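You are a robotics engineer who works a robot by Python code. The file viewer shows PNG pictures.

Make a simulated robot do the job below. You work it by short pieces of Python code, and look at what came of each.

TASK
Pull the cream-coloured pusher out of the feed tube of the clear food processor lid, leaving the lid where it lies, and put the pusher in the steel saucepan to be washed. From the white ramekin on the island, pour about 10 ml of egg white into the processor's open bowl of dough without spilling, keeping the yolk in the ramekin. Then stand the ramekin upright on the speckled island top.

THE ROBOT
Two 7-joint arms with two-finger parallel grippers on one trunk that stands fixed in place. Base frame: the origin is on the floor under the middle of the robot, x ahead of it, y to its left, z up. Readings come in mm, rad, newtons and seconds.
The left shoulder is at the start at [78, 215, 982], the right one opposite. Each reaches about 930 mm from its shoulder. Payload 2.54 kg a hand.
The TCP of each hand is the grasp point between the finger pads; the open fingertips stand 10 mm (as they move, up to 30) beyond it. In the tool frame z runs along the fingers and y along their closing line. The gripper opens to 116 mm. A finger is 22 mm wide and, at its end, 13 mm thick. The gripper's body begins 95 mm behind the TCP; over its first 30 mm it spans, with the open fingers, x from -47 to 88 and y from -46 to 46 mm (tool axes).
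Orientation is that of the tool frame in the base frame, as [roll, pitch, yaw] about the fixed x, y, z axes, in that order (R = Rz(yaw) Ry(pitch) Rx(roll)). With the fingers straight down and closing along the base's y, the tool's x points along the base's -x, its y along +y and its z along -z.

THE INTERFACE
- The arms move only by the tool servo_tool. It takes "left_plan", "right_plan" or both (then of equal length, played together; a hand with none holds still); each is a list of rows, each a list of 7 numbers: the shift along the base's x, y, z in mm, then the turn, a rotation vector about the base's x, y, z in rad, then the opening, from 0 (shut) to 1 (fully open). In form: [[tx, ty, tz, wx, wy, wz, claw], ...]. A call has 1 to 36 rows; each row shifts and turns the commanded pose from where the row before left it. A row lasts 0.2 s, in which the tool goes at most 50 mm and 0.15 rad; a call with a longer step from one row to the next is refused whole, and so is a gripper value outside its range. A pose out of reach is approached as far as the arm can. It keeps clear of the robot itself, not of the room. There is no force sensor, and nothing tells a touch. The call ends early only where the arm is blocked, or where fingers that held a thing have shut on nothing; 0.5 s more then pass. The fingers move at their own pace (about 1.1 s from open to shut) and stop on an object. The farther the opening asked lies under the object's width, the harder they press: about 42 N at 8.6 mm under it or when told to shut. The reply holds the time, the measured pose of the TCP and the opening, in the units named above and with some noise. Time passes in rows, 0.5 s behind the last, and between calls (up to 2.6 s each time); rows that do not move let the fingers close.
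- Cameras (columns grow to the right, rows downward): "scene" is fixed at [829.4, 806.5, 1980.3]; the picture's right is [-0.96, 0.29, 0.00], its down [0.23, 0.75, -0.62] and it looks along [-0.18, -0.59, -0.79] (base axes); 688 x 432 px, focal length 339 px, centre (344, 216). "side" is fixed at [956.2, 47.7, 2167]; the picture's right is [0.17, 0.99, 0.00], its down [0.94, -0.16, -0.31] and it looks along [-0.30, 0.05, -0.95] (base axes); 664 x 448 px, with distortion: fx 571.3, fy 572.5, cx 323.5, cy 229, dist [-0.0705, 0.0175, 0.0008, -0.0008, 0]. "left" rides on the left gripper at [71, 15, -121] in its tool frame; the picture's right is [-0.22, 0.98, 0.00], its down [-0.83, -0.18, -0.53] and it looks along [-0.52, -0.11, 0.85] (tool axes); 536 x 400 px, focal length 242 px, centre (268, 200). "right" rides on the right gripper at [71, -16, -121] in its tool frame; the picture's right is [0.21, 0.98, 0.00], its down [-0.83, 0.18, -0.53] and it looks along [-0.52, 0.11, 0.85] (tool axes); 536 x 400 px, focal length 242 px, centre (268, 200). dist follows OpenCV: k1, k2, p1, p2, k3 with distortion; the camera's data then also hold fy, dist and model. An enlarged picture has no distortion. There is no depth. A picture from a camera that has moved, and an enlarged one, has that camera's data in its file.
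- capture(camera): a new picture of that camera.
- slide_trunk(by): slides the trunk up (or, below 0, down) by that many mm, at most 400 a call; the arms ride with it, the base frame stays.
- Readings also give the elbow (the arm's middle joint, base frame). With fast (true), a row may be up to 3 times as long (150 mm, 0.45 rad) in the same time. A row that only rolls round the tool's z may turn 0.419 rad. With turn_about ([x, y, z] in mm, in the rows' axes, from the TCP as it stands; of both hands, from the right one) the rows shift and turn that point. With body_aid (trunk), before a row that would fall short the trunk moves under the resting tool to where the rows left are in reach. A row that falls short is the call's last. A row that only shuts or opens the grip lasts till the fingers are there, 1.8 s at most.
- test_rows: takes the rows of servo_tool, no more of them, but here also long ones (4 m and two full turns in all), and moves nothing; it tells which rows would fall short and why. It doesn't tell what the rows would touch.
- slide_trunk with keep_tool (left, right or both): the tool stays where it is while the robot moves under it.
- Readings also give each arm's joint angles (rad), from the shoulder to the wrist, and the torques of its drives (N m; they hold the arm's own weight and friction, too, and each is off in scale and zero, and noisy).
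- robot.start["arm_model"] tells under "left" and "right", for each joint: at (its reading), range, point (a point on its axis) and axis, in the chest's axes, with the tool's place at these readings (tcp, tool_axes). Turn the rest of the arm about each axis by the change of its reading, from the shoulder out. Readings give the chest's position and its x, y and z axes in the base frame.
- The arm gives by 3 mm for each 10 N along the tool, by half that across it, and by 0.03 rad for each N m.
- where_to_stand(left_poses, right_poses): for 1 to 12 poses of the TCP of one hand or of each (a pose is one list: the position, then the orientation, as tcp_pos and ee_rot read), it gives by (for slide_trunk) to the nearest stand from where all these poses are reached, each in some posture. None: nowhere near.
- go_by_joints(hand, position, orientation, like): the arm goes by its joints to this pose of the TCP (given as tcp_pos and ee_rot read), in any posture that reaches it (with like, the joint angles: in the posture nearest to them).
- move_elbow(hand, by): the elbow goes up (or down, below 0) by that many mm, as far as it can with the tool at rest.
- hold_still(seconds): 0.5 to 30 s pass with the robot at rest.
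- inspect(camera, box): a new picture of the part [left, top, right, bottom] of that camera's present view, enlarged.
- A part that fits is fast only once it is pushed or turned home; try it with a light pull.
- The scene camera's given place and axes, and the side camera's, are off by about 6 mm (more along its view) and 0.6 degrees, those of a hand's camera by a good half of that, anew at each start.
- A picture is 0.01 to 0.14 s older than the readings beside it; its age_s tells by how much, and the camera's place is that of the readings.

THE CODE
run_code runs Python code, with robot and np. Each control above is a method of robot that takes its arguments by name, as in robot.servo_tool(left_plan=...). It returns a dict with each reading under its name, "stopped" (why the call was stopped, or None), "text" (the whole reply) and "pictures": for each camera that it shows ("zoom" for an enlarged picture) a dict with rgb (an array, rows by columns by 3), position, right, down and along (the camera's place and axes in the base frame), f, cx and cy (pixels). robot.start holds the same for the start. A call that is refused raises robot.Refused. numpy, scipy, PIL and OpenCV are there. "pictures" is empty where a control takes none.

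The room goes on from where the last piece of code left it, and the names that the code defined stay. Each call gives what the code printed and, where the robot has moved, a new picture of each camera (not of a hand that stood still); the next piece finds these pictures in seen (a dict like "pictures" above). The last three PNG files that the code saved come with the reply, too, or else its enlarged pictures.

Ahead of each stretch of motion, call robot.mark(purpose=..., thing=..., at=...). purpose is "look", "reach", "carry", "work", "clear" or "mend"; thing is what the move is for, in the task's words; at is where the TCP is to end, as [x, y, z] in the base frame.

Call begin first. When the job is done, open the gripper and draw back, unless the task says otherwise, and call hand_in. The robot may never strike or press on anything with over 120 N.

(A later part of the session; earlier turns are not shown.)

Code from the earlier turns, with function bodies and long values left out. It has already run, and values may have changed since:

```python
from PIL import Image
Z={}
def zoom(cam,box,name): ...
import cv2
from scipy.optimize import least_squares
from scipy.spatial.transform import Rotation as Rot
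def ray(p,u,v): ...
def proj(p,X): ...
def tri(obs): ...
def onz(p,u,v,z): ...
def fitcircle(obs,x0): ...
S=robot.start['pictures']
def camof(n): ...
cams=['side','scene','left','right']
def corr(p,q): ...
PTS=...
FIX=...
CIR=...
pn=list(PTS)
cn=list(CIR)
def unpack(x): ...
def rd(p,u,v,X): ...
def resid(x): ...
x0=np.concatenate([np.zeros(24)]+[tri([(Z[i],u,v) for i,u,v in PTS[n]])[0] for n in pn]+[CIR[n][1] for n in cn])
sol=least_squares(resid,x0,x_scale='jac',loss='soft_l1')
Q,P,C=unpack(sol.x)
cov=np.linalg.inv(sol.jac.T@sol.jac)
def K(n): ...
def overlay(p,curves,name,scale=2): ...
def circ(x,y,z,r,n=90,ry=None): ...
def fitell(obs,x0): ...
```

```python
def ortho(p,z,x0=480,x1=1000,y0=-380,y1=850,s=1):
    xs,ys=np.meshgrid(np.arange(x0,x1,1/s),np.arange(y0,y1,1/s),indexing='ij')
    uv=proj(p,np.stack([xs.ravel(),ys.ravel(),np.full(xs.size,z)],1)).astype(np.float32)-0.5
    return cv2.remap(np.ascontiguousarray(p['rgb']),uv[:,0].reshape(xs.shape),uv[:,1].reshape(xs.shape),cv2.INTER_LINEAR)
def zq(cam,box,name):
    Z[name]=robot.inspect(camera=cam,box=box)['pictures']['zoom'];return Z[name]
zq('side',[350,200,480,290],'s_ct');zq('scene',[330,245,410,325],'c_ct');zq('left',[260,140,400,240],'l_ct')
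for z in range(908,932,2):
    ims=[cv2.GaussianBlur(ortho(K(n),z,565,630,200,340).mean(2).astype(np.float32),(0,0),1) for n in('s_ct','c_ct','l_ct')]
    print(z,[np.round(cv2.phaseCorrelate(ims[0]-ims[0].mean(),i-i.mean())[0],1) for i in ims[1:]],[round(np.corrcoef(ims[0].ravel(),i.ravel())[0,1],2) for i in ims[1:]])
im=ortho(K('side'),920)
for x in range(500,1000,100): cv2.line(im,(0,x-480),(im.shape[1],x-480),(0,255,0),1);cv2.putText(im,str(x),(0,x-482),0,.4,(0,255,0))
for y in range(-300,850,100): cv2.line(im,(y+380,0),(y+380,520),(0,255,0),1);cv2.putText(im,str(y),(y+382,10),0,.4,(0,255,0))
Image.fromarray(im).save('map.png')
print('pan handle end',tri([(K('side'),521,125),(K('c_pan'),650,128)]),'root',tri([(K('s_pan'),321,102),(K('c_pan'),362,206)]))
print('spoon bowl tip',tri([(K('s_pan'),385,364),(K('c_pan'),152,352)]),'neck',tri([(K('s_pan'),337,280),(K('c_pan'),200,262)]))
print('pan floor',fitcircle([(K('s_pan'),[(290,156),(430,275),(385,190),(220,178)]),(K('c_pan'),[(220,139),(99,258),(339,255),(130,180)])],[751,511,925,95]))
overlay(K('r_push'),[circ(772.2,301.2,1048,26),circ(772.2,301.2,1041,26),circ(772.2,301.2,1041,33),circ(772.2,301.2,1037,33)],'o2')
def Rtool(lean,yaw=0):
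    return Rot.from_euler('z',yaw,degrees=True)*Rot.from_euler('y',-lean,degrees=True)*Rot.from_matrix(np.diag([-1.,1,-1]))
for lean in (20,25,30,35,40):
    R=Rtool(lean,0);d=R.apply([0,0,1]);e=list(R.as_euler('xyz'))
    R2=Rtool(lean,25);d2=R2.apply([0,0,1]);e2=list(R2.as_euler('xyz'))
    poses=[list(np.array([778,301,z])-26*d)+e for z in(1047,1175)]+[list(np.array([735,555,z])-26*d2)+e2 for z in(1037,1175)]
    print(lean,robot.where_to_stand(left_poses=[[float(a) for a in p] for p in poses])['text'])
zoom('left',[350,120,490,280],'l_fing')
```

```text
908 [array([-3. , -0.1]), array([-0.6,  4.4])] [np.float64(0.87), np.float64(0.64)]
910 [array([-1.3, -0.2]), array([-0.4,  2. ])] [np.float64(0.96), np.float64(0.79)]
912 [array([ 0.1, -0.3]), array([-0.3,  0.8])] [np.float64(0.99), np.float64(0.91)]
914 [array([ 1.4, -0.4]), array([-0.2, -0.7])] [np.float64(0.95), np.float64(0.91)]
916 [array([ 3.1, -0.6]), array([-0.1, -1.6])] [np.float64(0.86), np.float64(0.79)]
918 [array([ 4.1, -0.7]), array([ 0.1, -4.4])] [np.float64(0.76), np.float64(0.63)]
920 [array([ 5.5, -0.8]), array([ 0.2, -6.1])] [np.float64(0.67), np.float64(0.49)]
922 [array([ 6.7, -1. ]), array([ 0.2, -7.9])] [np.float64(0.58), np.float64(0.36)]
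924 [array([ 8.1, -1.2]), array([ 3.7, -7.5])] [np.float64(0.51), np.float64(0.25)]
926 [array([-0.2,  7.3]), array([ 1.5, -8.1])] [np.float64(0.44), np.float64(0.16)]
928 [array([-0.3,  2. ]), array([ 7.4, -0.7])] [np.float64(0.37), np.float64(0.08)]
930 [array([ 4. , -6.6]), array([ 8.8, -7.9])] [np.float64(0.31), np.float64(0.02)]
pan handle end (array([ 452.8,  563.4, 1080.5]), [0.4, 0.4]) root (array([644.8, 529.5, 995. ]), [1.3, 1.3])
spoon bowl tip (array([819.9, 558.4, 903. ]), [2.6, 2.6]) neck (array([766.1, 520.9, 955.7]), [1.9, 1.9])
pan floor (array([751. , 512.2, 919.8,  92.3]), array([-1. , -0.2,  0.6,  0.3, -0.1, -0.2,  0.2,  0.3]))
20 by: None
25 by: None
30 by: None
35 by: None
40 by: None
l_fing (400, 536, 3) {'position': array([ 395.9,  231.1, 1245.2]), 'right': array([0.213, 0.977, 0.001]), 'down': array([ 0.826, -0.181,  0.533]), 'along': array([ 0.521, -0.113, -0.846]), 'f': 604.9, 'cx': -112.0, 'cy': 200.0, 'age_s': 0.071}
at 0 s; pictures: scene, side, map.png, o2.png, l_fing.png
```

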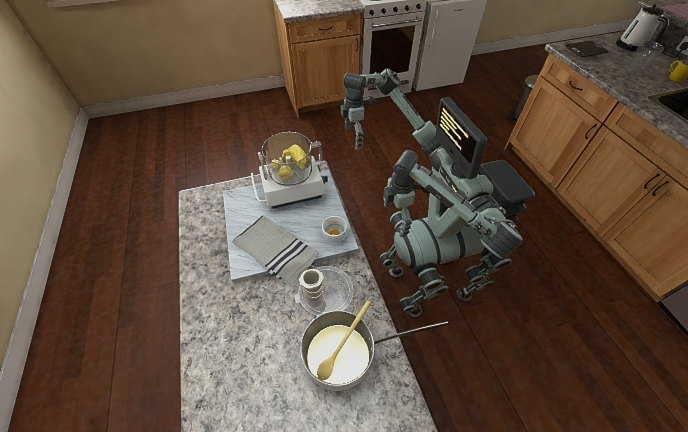

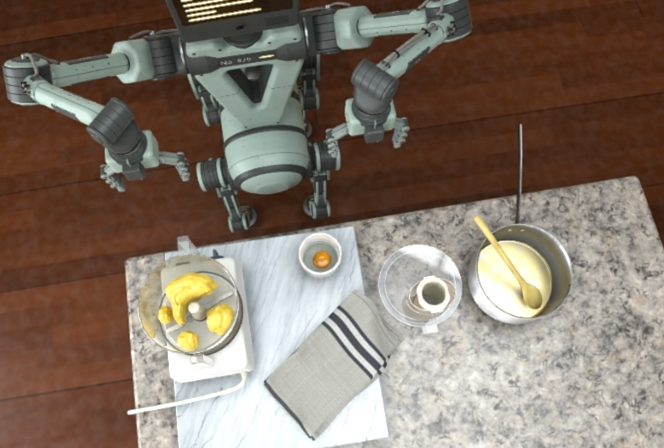

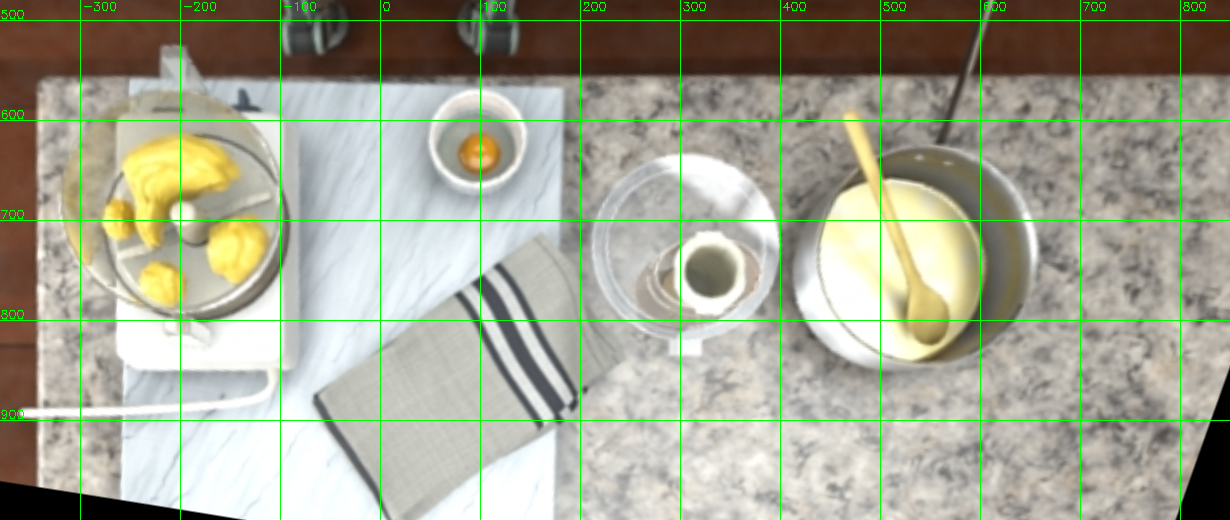

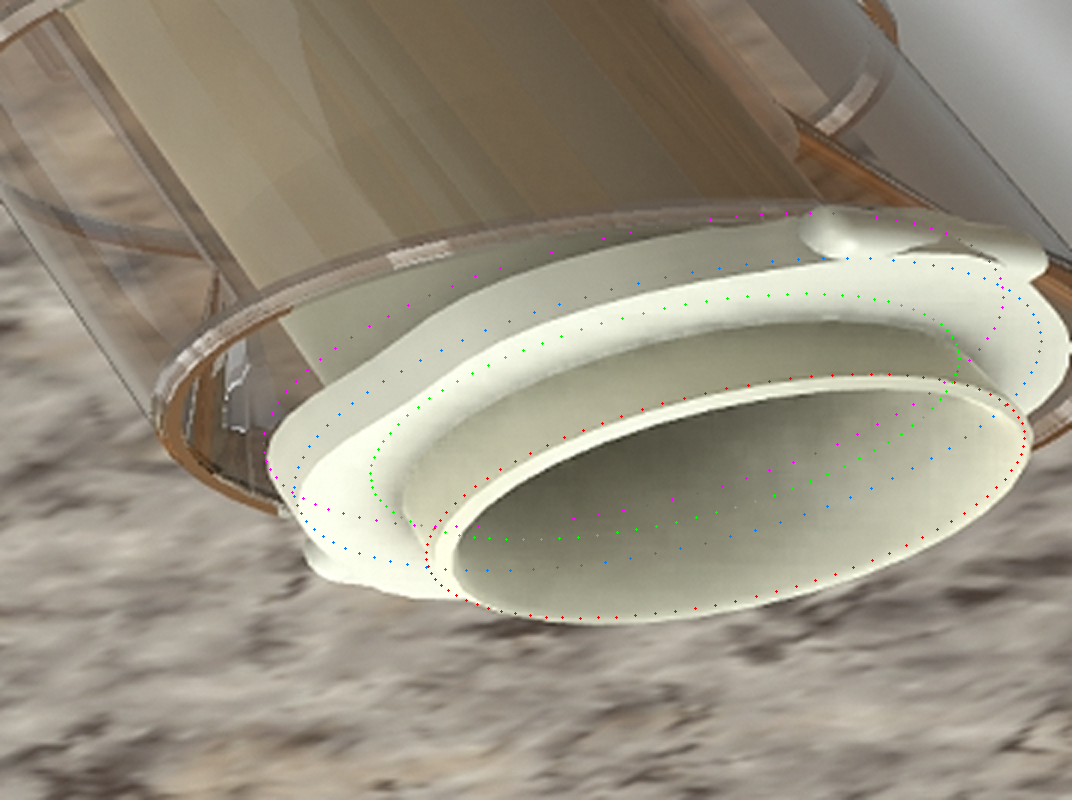

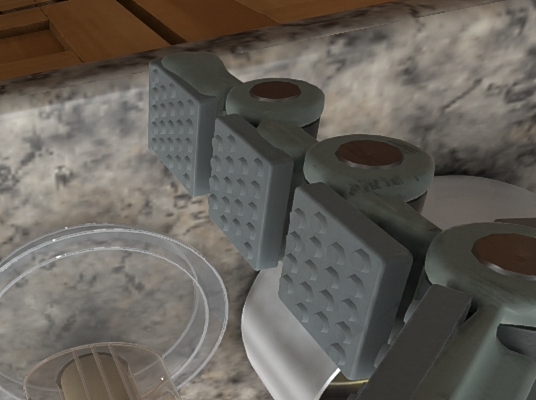

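```python
AM=robot.start['arm_model']
def fk(q,hand='left',chest=np.array([48.,0,982])):
    m=AM[hand];R=np.eye(3);t=np.zeros(3);pts=[]
    for i in range(7):
        a=np.array(m['axis'][i]);a=a/np.linalg.norm(a);p=np.array(m['point'][i])
        pts.append(R@p+t+chest)
        Ri=Rot.from_rotvec(a*(q[i]-m['at'][i])).as_matrix()
        t=R@(p-Ri@p)+t;R=R@Ri
    return R@np.array(m['tcp'])+t+chest,R@np.array(m['tool_axes']).T,np.array(pts)
def ik(pos,R,q0=None,hand='left',dz=0):
    m=AM[hand];lo,hi=np.array(m['range']).T
    q0=np.clip(np.array(m['at'] if q0 is None else q0),lo+1e-3,hi-1e-3)
    ch=np.array([48.,0,982+dz])
    def r(q):
        p,Rm,_=fk(q,hand,ch)
        return np.r_[p-pos,200*(Rot.from_matrix(Rm)*R.inv()).as_rotvec(),0.5*(q-q0)]
    s=least_squares(r,q0,bounds=(lo,hi));return s.x,np.linalg.norm(s.fun[:6])
def wts(p,R,hand='left'):
    return robot.where_to_stand(**{hand+'_poses':[[float(a) for a in list(p)+list(R.as_euler('xyz'))]]})['text']
for lean in (25,35,45,55,65,75,90):
    out=[]
    for tip,yaw in (([778,301,1047],0),([778,301,1175],0),([735,555,1175],25),([735,555,1032],25)):
        R=Rtool(lean,yaw);p=np.array(tip)-26*R.apply([0,0,1])
        q,e=ik(p,R)
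        out.append((wts(p,R),round(e),round(float(q[3]),2),round(float(np.linalg.norm(p-235*R.apply([0,0,1])-[78,215,982])))))
    print(lean,out)
```

```text
25 [('by: None', 0, 0.64, 668), ('by: None', 28, 0.12, 735), ('by: None', 46, 0.12, 762), ('by: None', 0, 0.13, 692)]
35 [('by: 0.0', 0, 1.01, 623), ('by: None', 0, 0.25, 690), ('by: None', 17, 0.12, 717), ('by: 0.0', 0, 0.84, 646)]
45 [('by: 0.0', 0, 1.27, 579), ('by: 0.0', 0, 0.85, 645), ('by: None', 0, 0.59, 672), ('by: 0.0', 0, 1.14, 603)]
55 [('by: 0.0', 0, 1.47, 538), ('by: 0.0', 0, 1.15, 601), ('by: 0.0', 0, 0.98, 628), ('by: 0.0', 0, 1.35, 563)]
65 [('by: 0.0', 0, 1.63, 503), ('by: 0.0', 0, 1.37, 561), ('by: 0.0', 0, 1.22, 588), ('by: 0.0', 0, 1.52, 528)]
75 [('by: 0.0', 0, 1.74, 475), ('by: 0.0', 0, 1.53, 525), ('by: 0.0', 0, 1.4, 553), ('by: 0.0', 0, 1.63, 502)]
solution.py:74: UserWarning: Gimbal lock detected. Setting third angle to zero since it is not possible to uniquely determine all angles.
90 [('by: 0.0', 0, 1.83, 452), ('by: 0.0', 0, 1.69, 487), ('by: 0.0', 0, 1.57, 517), ('by: 0.0', 0, 1.72, 482)]
at 0 s; pictures: scene, side
```

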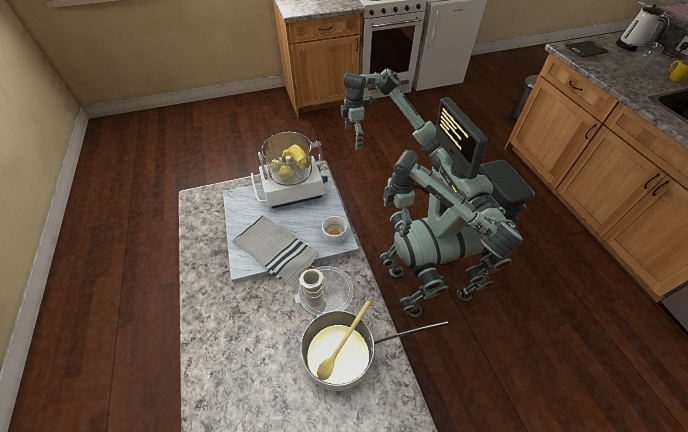

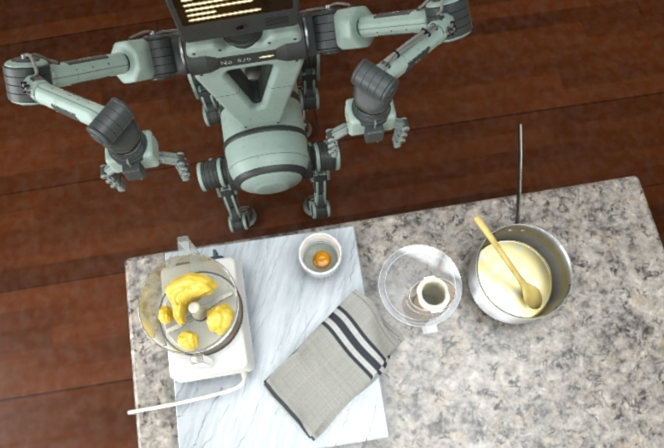

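```python
import warnings;warnings.filterwarnings('ignore')
a=ortho(K('s_push'),1042.7,722,822,241,361,5);b=ortho(K('c_push'),1042.7,722,822,241,361,5)
for im in(a,b):
    for d in(-30,-20,-10,0,10,20,30):
        cv2.line(im,(0,251+5*d),(600,251+5*d),(0,255,0),1);cv2.line(im,(301+5*d,0),(301+5*d,500),(0,255,0),1)
Image.fromarray(np.hstack([a,b])).save('fl.png')
zoom('scene',[335,92,385,152],'c_rh')
from scipy.interpolate import PchipInterpolator
from scipy.spatial.transform import Slerp
CMD={'p':np.array([467.3,215.2,1125.2]),'R':Rtool(0,0),'w':116.}
def plan(wps,start=None,vmax=40,wmax=0.12,nmin=2):
    # wps: list of (pos,R,width mm); smooth path through them with eased ends
    s0=start or CMD
    Ps=np.array([s0['p']]+[np.array(w[0],float) for w in wps]);Rs=[s0['R']]+[w[1] for w in wps];W=np.array([s0['w']]+[w[2] for w in wps],float)
    d=[max(np.linalg.norm(Ps[i+1]-Ps[i])/vmax,(Rs[i+1]*Rs[i].inv()).magnitude()/wmax,1e-3) for i in range(len(wps))]
    s=np.r_[0,np.cumsum(d)];fp=PchipInterpolator(s,Ps);fr=Slerp(s,Rot.concatenate(Rs))
    n=max(nmin,int(np.ceil(s[-1]+1.4)))
    while True:
        v=np.minimum(np.minimum(np.arange(n)+.7,np.arange(n)[::-1]+.5)/2.5,1);u=np.clip(np.r_[0,np.cumsum(v)]/v.sum()*s[-1],0,s[-1])
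        pp=fp(u);rr=fr(u);ww=np.interp(u,s,W)
        rows=[[float(x) for x in np.r_[pp[i+1]-pp[i],(rr[i+1]*rr[i].inv()).as_rotvec(),min(1,max(0,ww[i+1]/116))]] for i in range(n)]
        A=np.array(rows)
        if np.linalg.norm(A[:,:3],axis=1).max()<=min(49,vmax*1.2) and np.linalg.norm(A[:,3:6],axis=1).max()<=min(.148,wmax*1.2):break
        n+=1
    return rows,{'p':Ps[-1],'R':Rs[-1],'w':W[-1]}
LAST={}
def show(r):
    LAST.update(r)
    Rm=Rot.from_euler('xyz',r['left_ee_rot'])
    print('t',r['time_s'],'stopped',r['stopped'],'tcp',r['left_tcp_pos'],'err',(np.array(r['left_tcp_pos'])-CMD['p']).round(1),'rot err deg',np.degrees((Rm*CMD['R'].inv()).as_rotvec()).round(2),'w',r['left_gripper_width'])
    print(' q',r['left_joint angles'],'tau',r['left_joint torques'],'elbow',r['left_elbow'],'chest',r['chest position'])
def go(wps,**k):
    rows,end=plan(wps,**k);r=robot.servo_tool(left_plan=rows);CMD.update(end);show(r);return r
Rg=Rtool(85,0);Rp=Rtool(85,48)
rows,e=plan([([640,285,1110],Rtool(62,0),78),([735,301.2,1078],Rg,78)])
print(len(rows),robot.test_rows(left_plan=rows)['text'])
def longrows(poses,s=None):
    s=dict(s or CMD);out=[]
    for p,R in poses:
        out.append([float(x) for x in np.r_[np.array(p)-s['p'],(R*s['R'].inv()).as_rotvec(),s['w']/116]]);s['p']=np.array(p,float);s['R']=R
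    return out
print(robot.test_rows(left_plan=rows+longrows([([760,301,1051],Rg),([760,301,1180],Rg),([757,449,1170],Rp),([757,449,1035],Rp)],e))['text'])
```

```text
c_rh (432, 688, 3) {'position': array([ 829.4,  806.5, 1980.3]), 'right': array([-0.957,  0.291,  0.   ]), 'down': array([ 0.229,  0.754, -0.616]), 'along': array([-0.179, -0.589, -0.788]), 'f': 2440.2, 'cx': 228.8, 'cy': 892.8, 'age_s': 0.07}
14 every row is in reach
every row is in reach
at 0 s; pictures: scene, side, fl.png, c_rh.png
```

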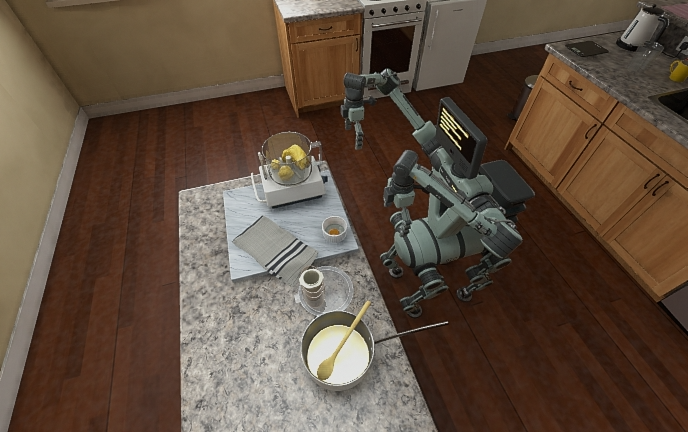

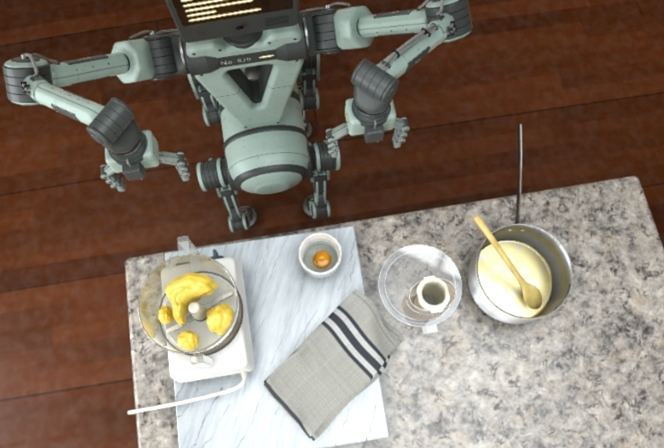

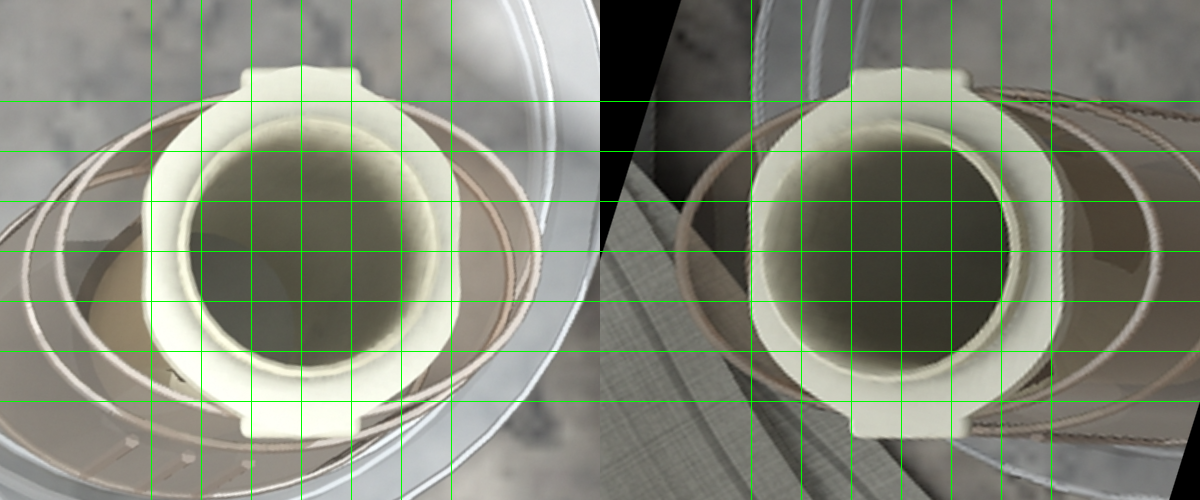

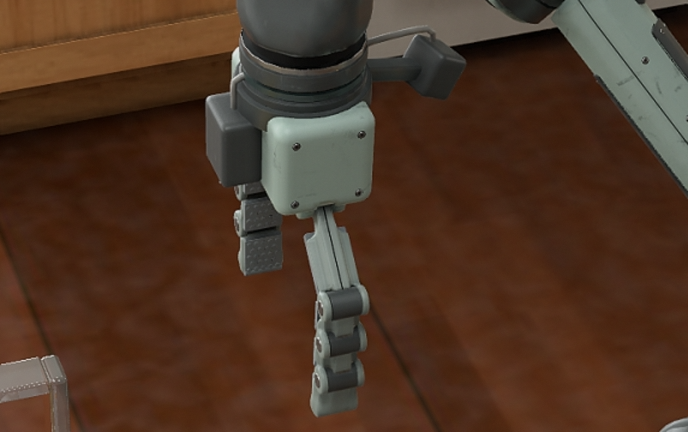

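```python
Rg=Rtool(82,0);Rp=Rtool(82,48)
robot.mark(purpose='reach',thing='cream-coloured pusher',at=[757,301,1053])
r=go([([640,285,1110],Rtool(60,0),78),([735,301.2,1075],Rg,78)])
Z['l_h1']=robot.capture(camera='left')['pictures']['left']
zoom('left',[150,110,370,275],'l_h1z')
zoom('scene',[288,245,358,305],'c_h1z')
zoom('side',[395,245,475,325],'s_h1z')
```

```text
t 3.3 stopped None tcp [733.6, 301.7, 1075.2] err [-1.4  0.5  0.2] rot err deg [ 0.05  0.12 -0.12] w 77.4
 q [2.159, 1.066, -1.948, 1.834, 0.588, -0.752, 1.309] tau [17.61, -2.37, 12.23, -1.32, -1.12, 0.62, 0.18] elbow [231.3, 513.8, 1077.0] chest [47.3, -0.9, 981.1]
l_h1z (400, 536, 3) {'position': array([ 606.8,  316.6, 1022. ]), 'right': array([0.032, 0.977, 0.212]), 'down': array([-0.411, -0.181,  0.894]), 'along': array([ 0.911, -0.116,  0.395]), 'f': 586.5, 'cx': 287.4, 'cy': 218.2, 'age_s': 0.066}
c_h1z (432, 688, 3) {'position': array([ 829.4,  806.5, 1980.3]), 'right': array([-0.957,  0.291,  0.   ]), 'down': array([ 0.229,  0.754, -0.616]), 'along': array([-0.179, -0.589, -0.788]), 'f': 2440.2, 'cx': 495.2, 'cy': -208.8, 'age_s': 0.065}
s_h1z (447, 664, 3) {'position': array([ 956.2,   47.7, 2167. ]), 'right': array([0.17 , 0.985, 0.   ]), 'down': array([ 0.938, -0.162, -0.306]), 'along': array([-0.301,  0.052, -0.952]), 'f': 3172.6, 'cx': -290.7, 'cy': -88.6, 'age_s': 0.085}
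at 3 s; pictures: scene, left, side, l_h1z.png, c_h1z.png, s_h1z.png
```

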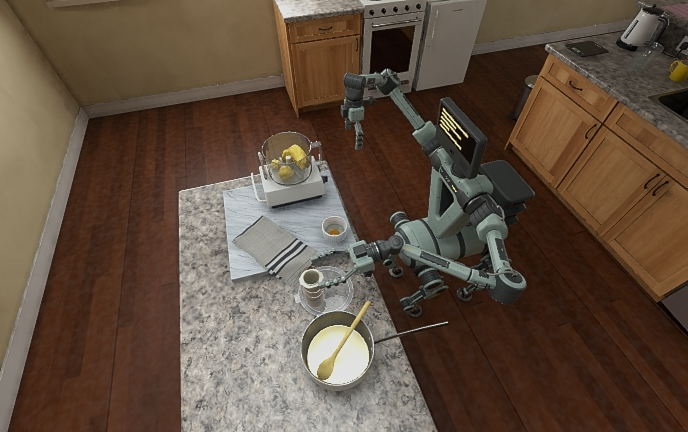

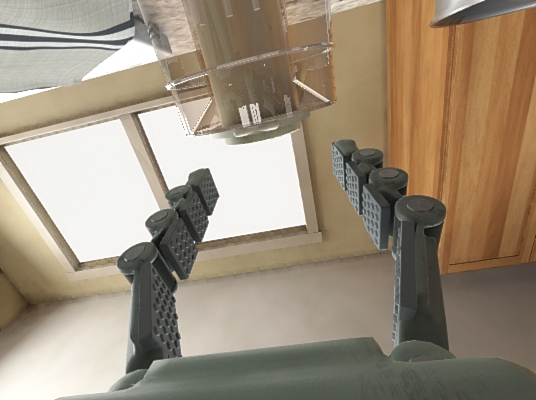

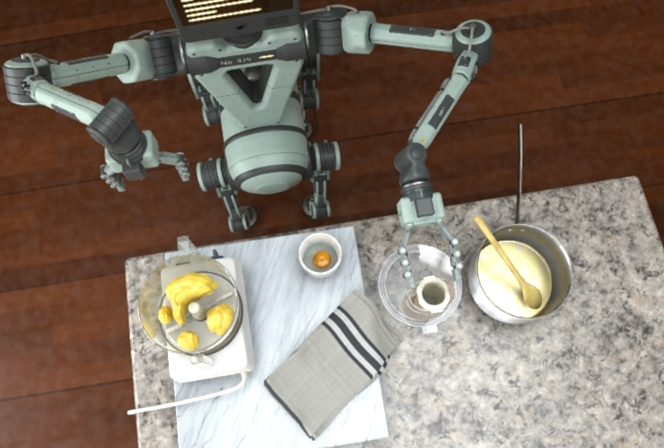

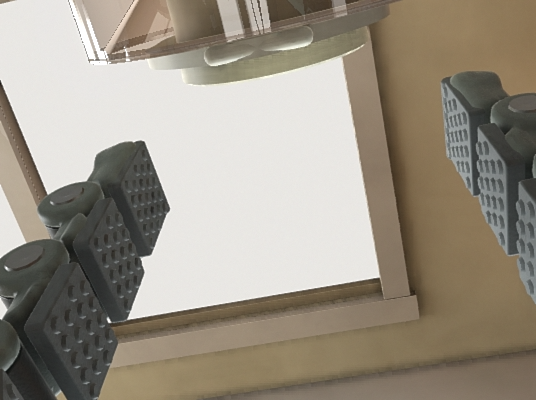

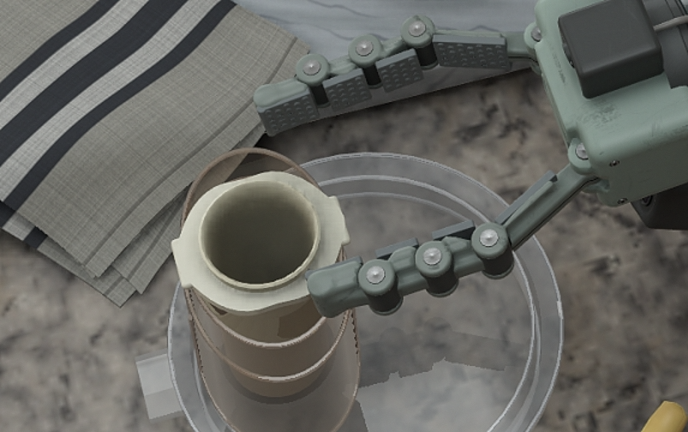

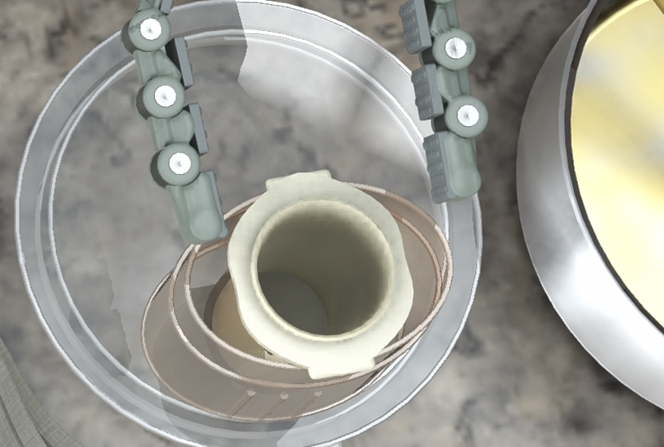

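```python
L,Cc,Ss=K('l_h1z'),K('c_h1z'),K('s_h1z')
tcp=np.array(LAST['left_tcp_pos']);Rm=Rot.from_euler('xyz',LAST['left_ee_rot'])
for n,o in {'-y low':[(L,143,141),(Cc,268,136)],'-y up':[(L,170,209),(Cc,259,109),(Ss,227,236)],'+y low':[(L,442,79),(Ss,433,203)],'+y up':[(L,446,153),(Ss,447,199)],
 'A':[(L,208,56),(K('s_push'),247,93),(K('c_push'),461,127)],'B':[(L,311,35),(K('s_push'),327,82),(K('c_push'),482,199)]}.items():
    X,e=tri(o);print(n,X,e,'tool',Rm.inv().apply(X-tcp).round(1))
zq('left',[205,100,325,190],'l_h1y')
fing=[]
for sy in(-1,1):
    for t in np.linspace(0,1,15):
        fing+=[[11,sy*38.7,24-24*t],[11-22*t,sy*38.7,24]]
overlay(K('l_h1y'),[circ(772.2,301.2,1048,26),circ(772.2,301.2,1042.7,33),circ(772.3,301.5,1038,34,ry=49)],'o1')
overlay(L,[circ(772.2,301.2,1048,26),circ(772.2,301.2,1042.7,33),circ(772.3,301.5,1038,34,ry=49),tcp+Rm.apply(fing)],'o2')
```

```text
-y low [ 758.   263.2 1059.9] [0.3, 0.3] tool [ 11.7 -38.5  26.4]
-y up [ 760.5  263.  1081.7] [0.5, 0.7, 0.3] tool [-10.3 -38.6  25.8]
+y low [ 757.5  341.7 1060.2] [0.7, 0.7] tool [11.5 40.  25.7]
+y up [ 760.7  341.3 1080.7] [0.8, 0.8] tool [-9.2 39.7 26. ]
A [ 736.   290.5 1039.9] [0.5, 0.4, 0.5] tool [ 34.6 -11.2   7.4]
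B [ 736.6  312.5 1040.3] [0.6, 0.3, 0.3] tool [34.1 10.8  7.9]
at 3 s; pictures: o1.png, o2.png
```

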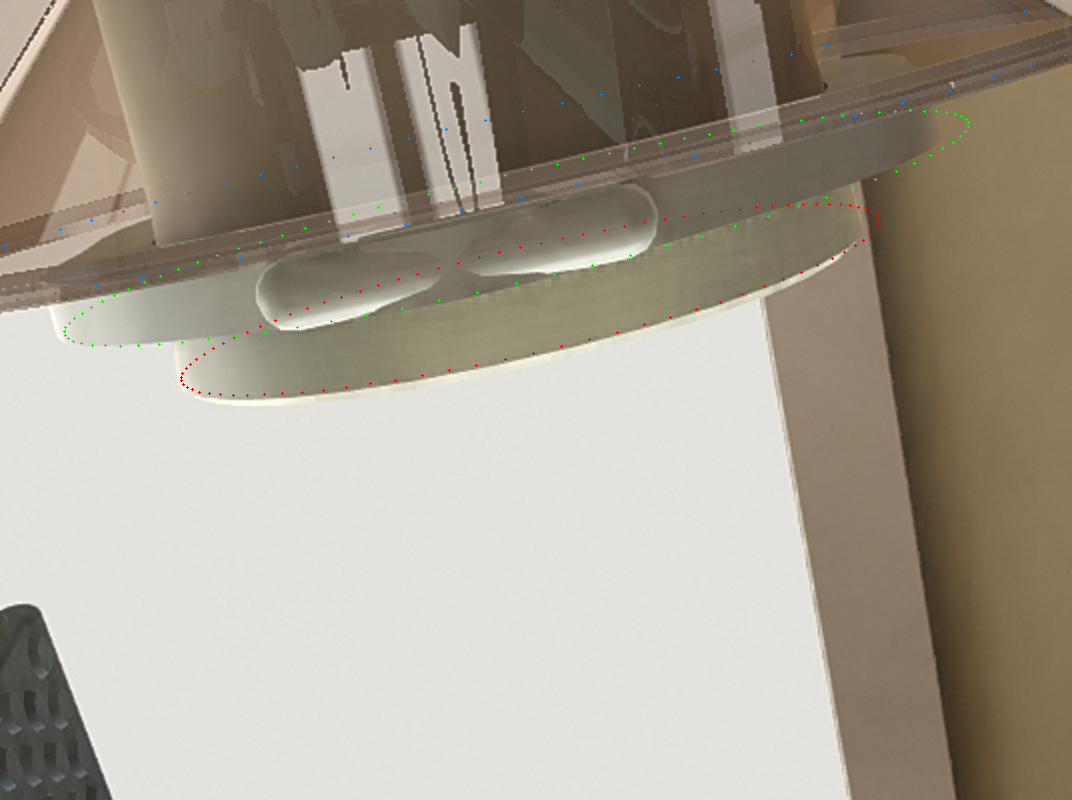

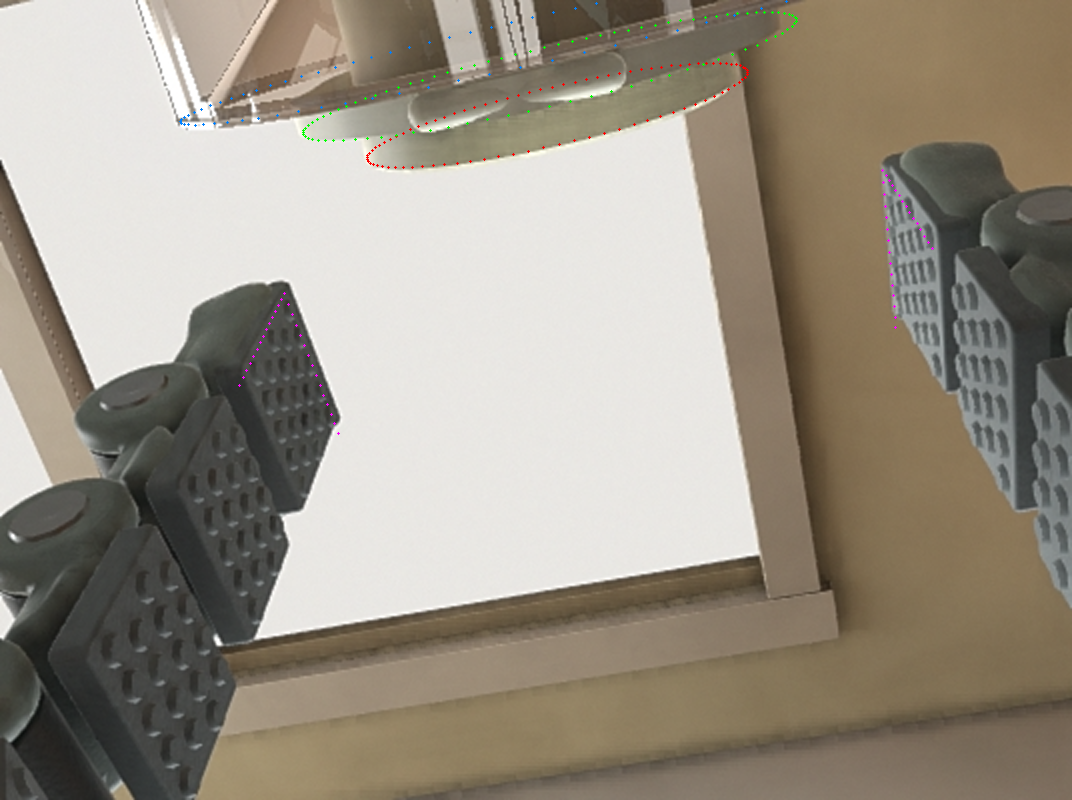

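```python
r=go([([750,300.6,1064],Rg,78),([755.3,300.4,1054.2],Rg,78)],vmax=15)
zoom('left',[150,110,370,275],'l_h2z')
zoom('scene',[288,250,348,300],'c_h2z')
zoom('side',[395,245,475,325],'s_h2z')
```

```text
t 4.5 stopped None tcp [754.8, 301.0, 1054.4] err [-0.5  0.6  0.2] rot err deg [ 0.    0.12 -0.  ] w 77.9
 q [2.086, 1.037, -1.936, 1.782, 0.517, -0.721, 1.361] tau [18.46, -2.99, 12.22, -1.29, -1.01, 0.57, 0.06] elbow [250.9, 504.8, 1072.1] chest [47.2, -0.7, 981.1]
l_h2z (400, 536, 3) {'position': array([ 625.9,  316.4, 1001.9]), 'right': array([0.033, 0.977, 0.211]), 'down': array([-0.412, -0.179,  0.893]), 'along': array([ 0.91 , -0.117,  0.397]), 'f': 586.5, 'cx': 287.4, 'cy': 218.2, 'age_s': 0.081}
c_h2z (432, 688, 3) {'position': array([ 829.4,  806.5, 1980.3]), 'right': array([-0.957,  0.291,  0.   ]), 'down': array([ 0.229,  0.754, -0.616]), 'along': array([-0.179, -0.589, -0.788]), 'f': 2928.3, 'cx': 568.6, 'cy': -293.8, 'age_s': 0.08}
s_h2z (447, 664, 3) {'position': array([ 956.2,   47.7, 2167. ]), 'right': array([0.17 , 0.985, 0.   ]), 'down': array([ 0.938, -0.162, -0.306]), 'along': array([-0.301,  0.052, -0.952]), 'f': 3172.6, 'cx': -290.7, 'cy': -88.6, 'age_s': 0.067}
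at 4 s; pictures: scene, left, side, l_h2z.png, c_h2z.png, s_h2z.png
```

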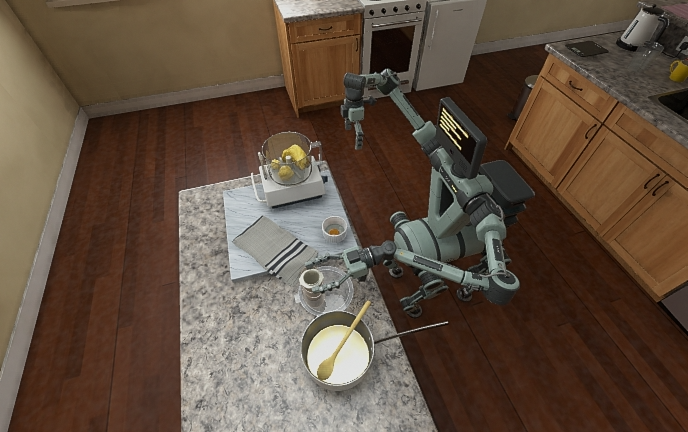

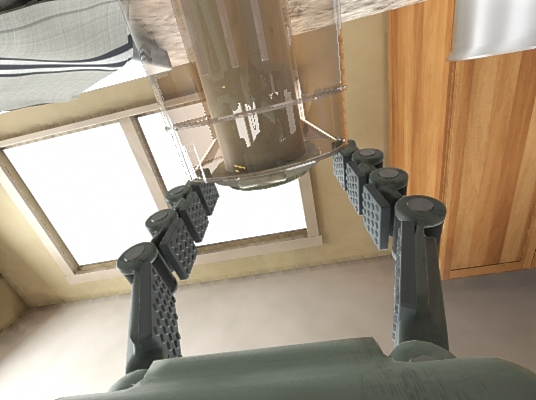

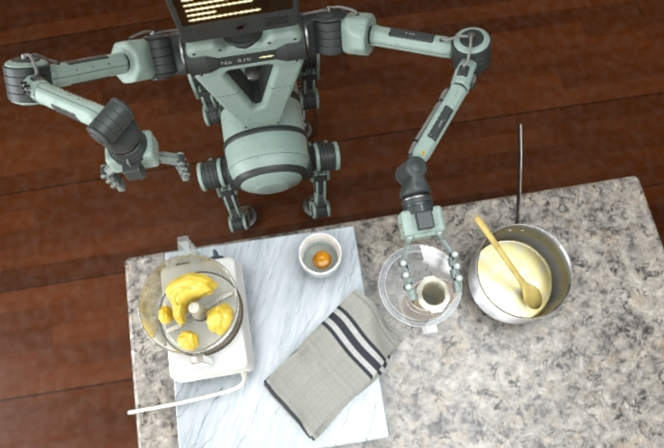

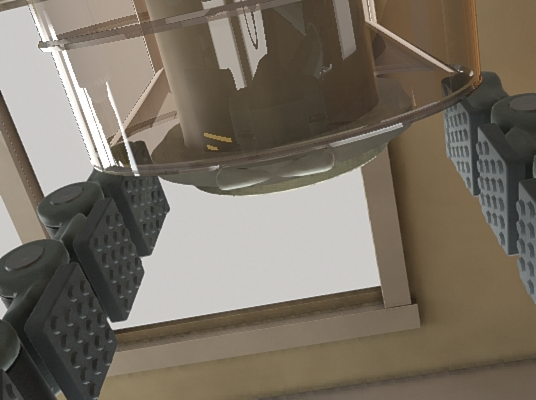

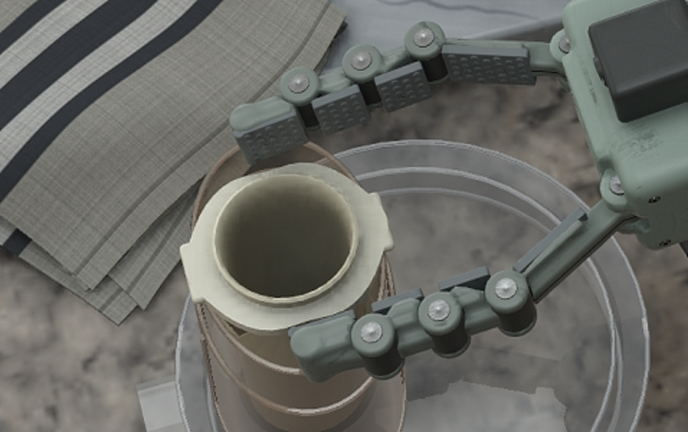

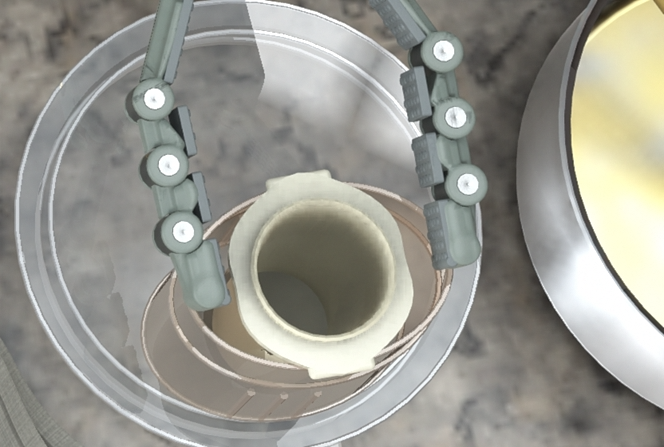

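```python
def grip(w,n=1):
    r=robot.servo_tool(left_plan=[[0,0,0,0,0,0,w/116]]*n);CMD['w']=w;show(r);return r
r=robot.servo_tool(left_plan=[[0,0,-0.4,0,0,0,68/116],[0,0,0,0,0,0,57/116]]);CMD['p']=CMD['p']+[0,0,-.4];CMD['w']=57;show(r)
zoom('left',[150,110,370,275],'l_h3z')
zoom('scene',[288,250,348,300],'c_h3z')
zoom('side',[395,245,475,325],'s_h3z')
```

```text
t 5.8 stopped None tcp [754.8, 301.3, 1054.6] err [-0.5  0.9  0.8] rot err deg [ 0.05  0.07 -0.12] w 59.7
 q [2.082, 1.037, -1.934, 1.784, 0.513, -0.721, 1.361] tau [19.53, -1.39, 12.02, -1.86, -1.06, 0.12, 0.09] elbow [251.8, 506.1, 1068.6] chest [47.3, -0.9, 981.1]
l_h3z (400, 536, 3) {'position': array([ 625.4,  317.1, 1000.5]), 'right': array([0.031, 0.977, 0.213]), 'down': array([-0.414, -0.182,  0.892]), 'along': array([ 0.91 , -0.116,  0.399]), 'f': 586.5, 'cx': 287.4, 'cy': 218.2, 'age_s': 0.079}
c_h3z (432, 688, 3) {'position': array([ 829.4,  806.5, 1980.3]), 'right': array([-0.957,  0.291,  0.   ]), 'down': array([ 0.229,  0.754, -0.616]), 'along': array([-0.179, -0.589, -0.788]), 'f': 2928.3, 'cx': 568.6, 'cy': -293.8, 'age_s': 0.078}
s_h3z (447, 664, 3) {'position': array([ 956.2,   47.7, 2167. ]), 'right': array([0.17 , 0.985, 0.   ]), 'down': array([ 0.938, -0.162, -0.306]), 'along': array([-0.301,  0.052, -0.952]), 'f': 3172.6, 'cx': -290.7, 'cy': -88.6, 'age_s': 0.065}
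at 6 s; pictures: scene, left, side, l_h3z.png, c_h3z.png, s_h3z.png
```

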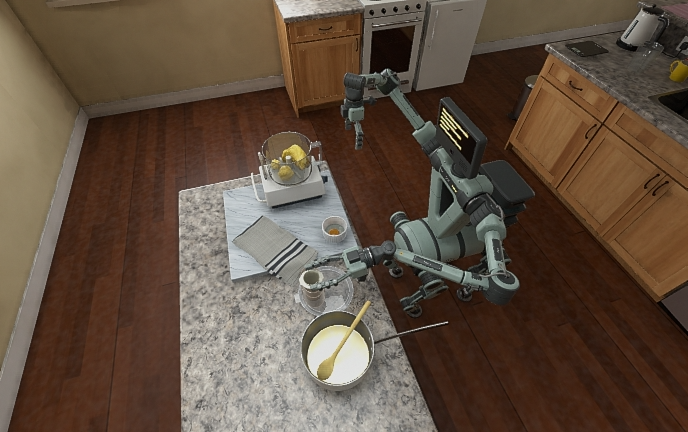

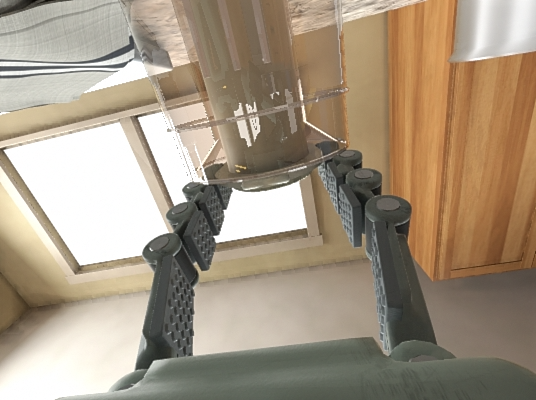

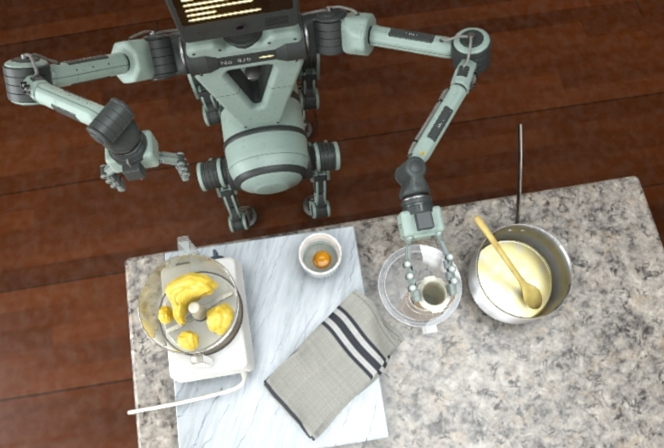

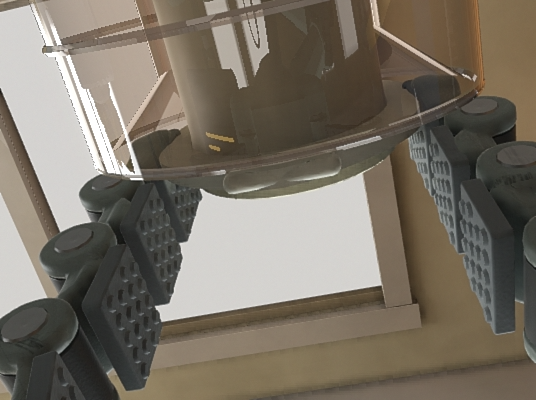

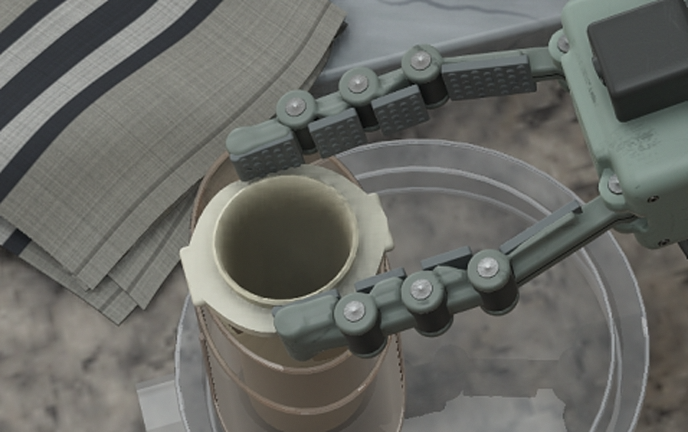

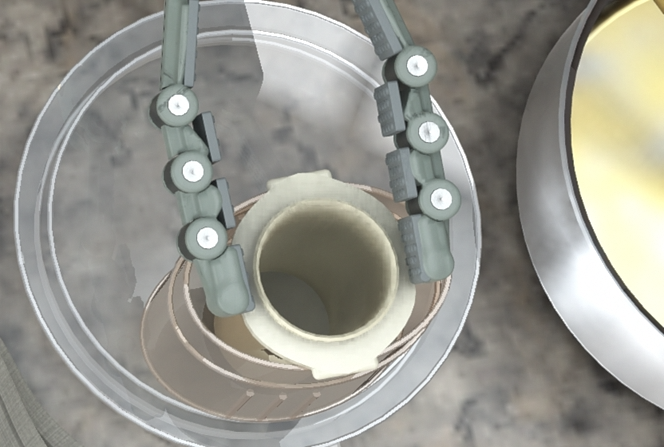

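```python
robot.mark(purpose='work',thing='cream-coloured pusher',at=[755,300,1182])
r=go([([755.3,299.9,1070],Rg,57)],vmax=7)
zoom('left',[120,60,400,270],'l_h4z')
zoom('scene',[280,245,370,325],'c_h4z')
zoom('side',[365,230,485,345],'s_h4z')
```

```text
t 7.0 stopped None tcp [755.4, 299.9, 1070.3] err [0.1 0.  0.3] rot err deg [ 0.05  0.07 -0.06] w 59.7
 q [2.133, 1.021, -1.957, 1.768, 0.567, -0.719, 1.335] tau [20.05, -2.84, 13.22, -1.88, -1.06, 0.58, 0.1] elbow [250.2, 504.2, 1081.4] chest [47.3, -0.8, 980.7]
l_h4z (400, 536, 3) {'position': array([ 626.4,  315.5, 1017.1]), 'right': array([0.033, 0.977, 0.212]), 'down': array([-0.413, -0.18 ,  0.893]), 'along': array([ 0.91 , -0.117,  0.397]), 'f': 460.9, 'cx': 283.2, 'cy': 266.7, 'age_s': 0.087}
c_h4z (432, 688, 3) {'position': array([ 829.4,  806.5, 1980.3]), 'right': array([-0.957,  0.291,  0.   ]), 'down': array([ 0.229,  0.754, -0.616]), 'along': array([-0.179, -0.589, -0.788]), 'f': 1830.2, 'cx': 446.6, 'cy': -156.6, 'age_s': 0.086}
s_h4z (447, 664, 3) {'position': array([ 956.2,   47.7, 2167. ]), 'right': array([0.17 , 0.985, 0.   ]), 'down': array([ 0.938, -0.162, -0.306]), 'along': array([-0.301,  0.052, -0.952]), 'f': 2205.1, 'cx': -62.6, 'cy': -3.8, 'age_s': 0.073}
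at 7 s; pictures: scene, left, side, l_h4z.png, c_h4z.png, s_h4z.png
```

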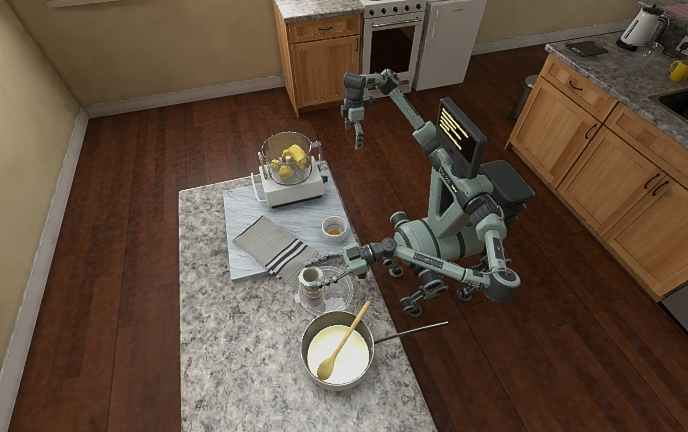

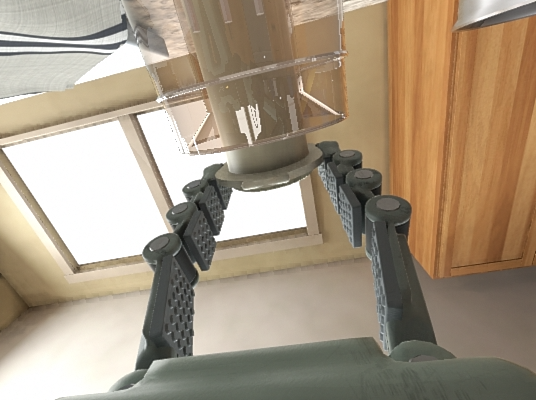

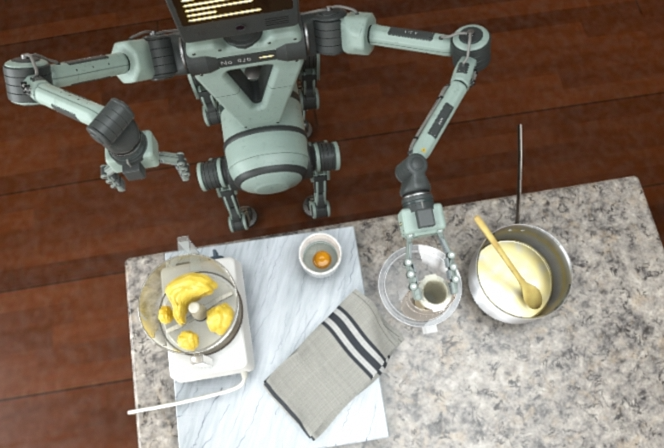

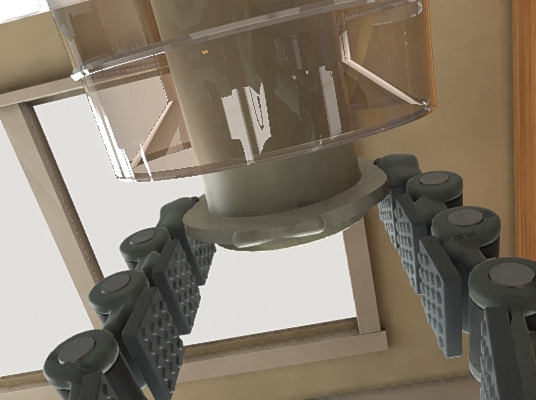

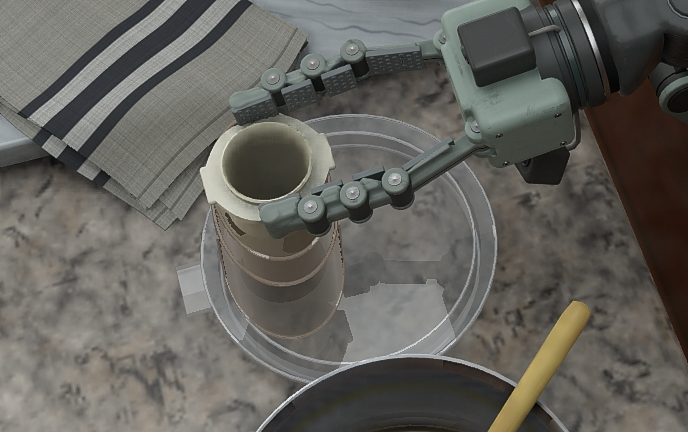

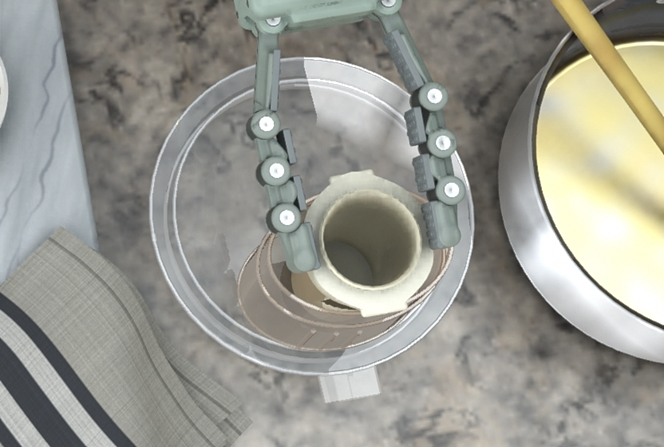

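```python
r=go([([755.3,299.9,1182],Rg,57)],vmax=18)
zoom('scene',[275,225,365,325],'c_h5z')
zoom('side',[375,225,495,345],'s_h5z')
zoom('left',[120,0,340,200],'l_h5z')
```

```text
t 9.1 stopped None tcp [754.6, 299.3, 1179.9] err [-0.7 -0.6 -2.1] rot err deg [ 0.05  0.07 -0.18] w 59.7
 q [2.318, 0.925, -1.944, 1.604, 0.929, -0.738, 1.056] tau [19.7, -3.86, 11.9, -2.08, -1.07, 1.13, 0.15] elbow [247.9, 483.9, 1129.7] chest [47.3, -0.8, 980.8]
c_h5z (432, 688, 3) {'position': array([ 829.4,  806.5, 1980.3]), 'right': array([-0.957,  0.291,  0.   ]), 'down': array([ 0.229,  0.754, -0.616]), 'along': array([-0.179, -0.589, -0.788]), 'f': 1464.1, 'cx': 447.7, 'cy': -38.9, 'age_s': 0.083}
s_h5z (447, 664, 3) {'position': array([ 956.2,   47.7, 2167. ]), 'right': array([0.17 , 0.985, 0.   ]), 'down': array([ 0.938, -0.162, -0.306]), 'along': array([-0.301,  0.052, -0.952]), 'f': 2112.8, 'cx': -83.7, 'cy': 14.8, 'age_s': 0.07}
l_h5z (400, 536, 3) {'position': array([ 625.7,  314.1, 1127.4]), 'right': array([0.032, 0.976, 0.215]), 'down': array([-0.413, -0.183,  0.892]), 'along': array([ 0.91 , -0.117,  0.398]), 'f': 483.9, 'cx': 344.0, 'cy': 400.0, 'age_s': 0.084}
at 9 s; pictures: scene, left, side, c_h5z.png, s_h5z.png, l_h5z.png
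```

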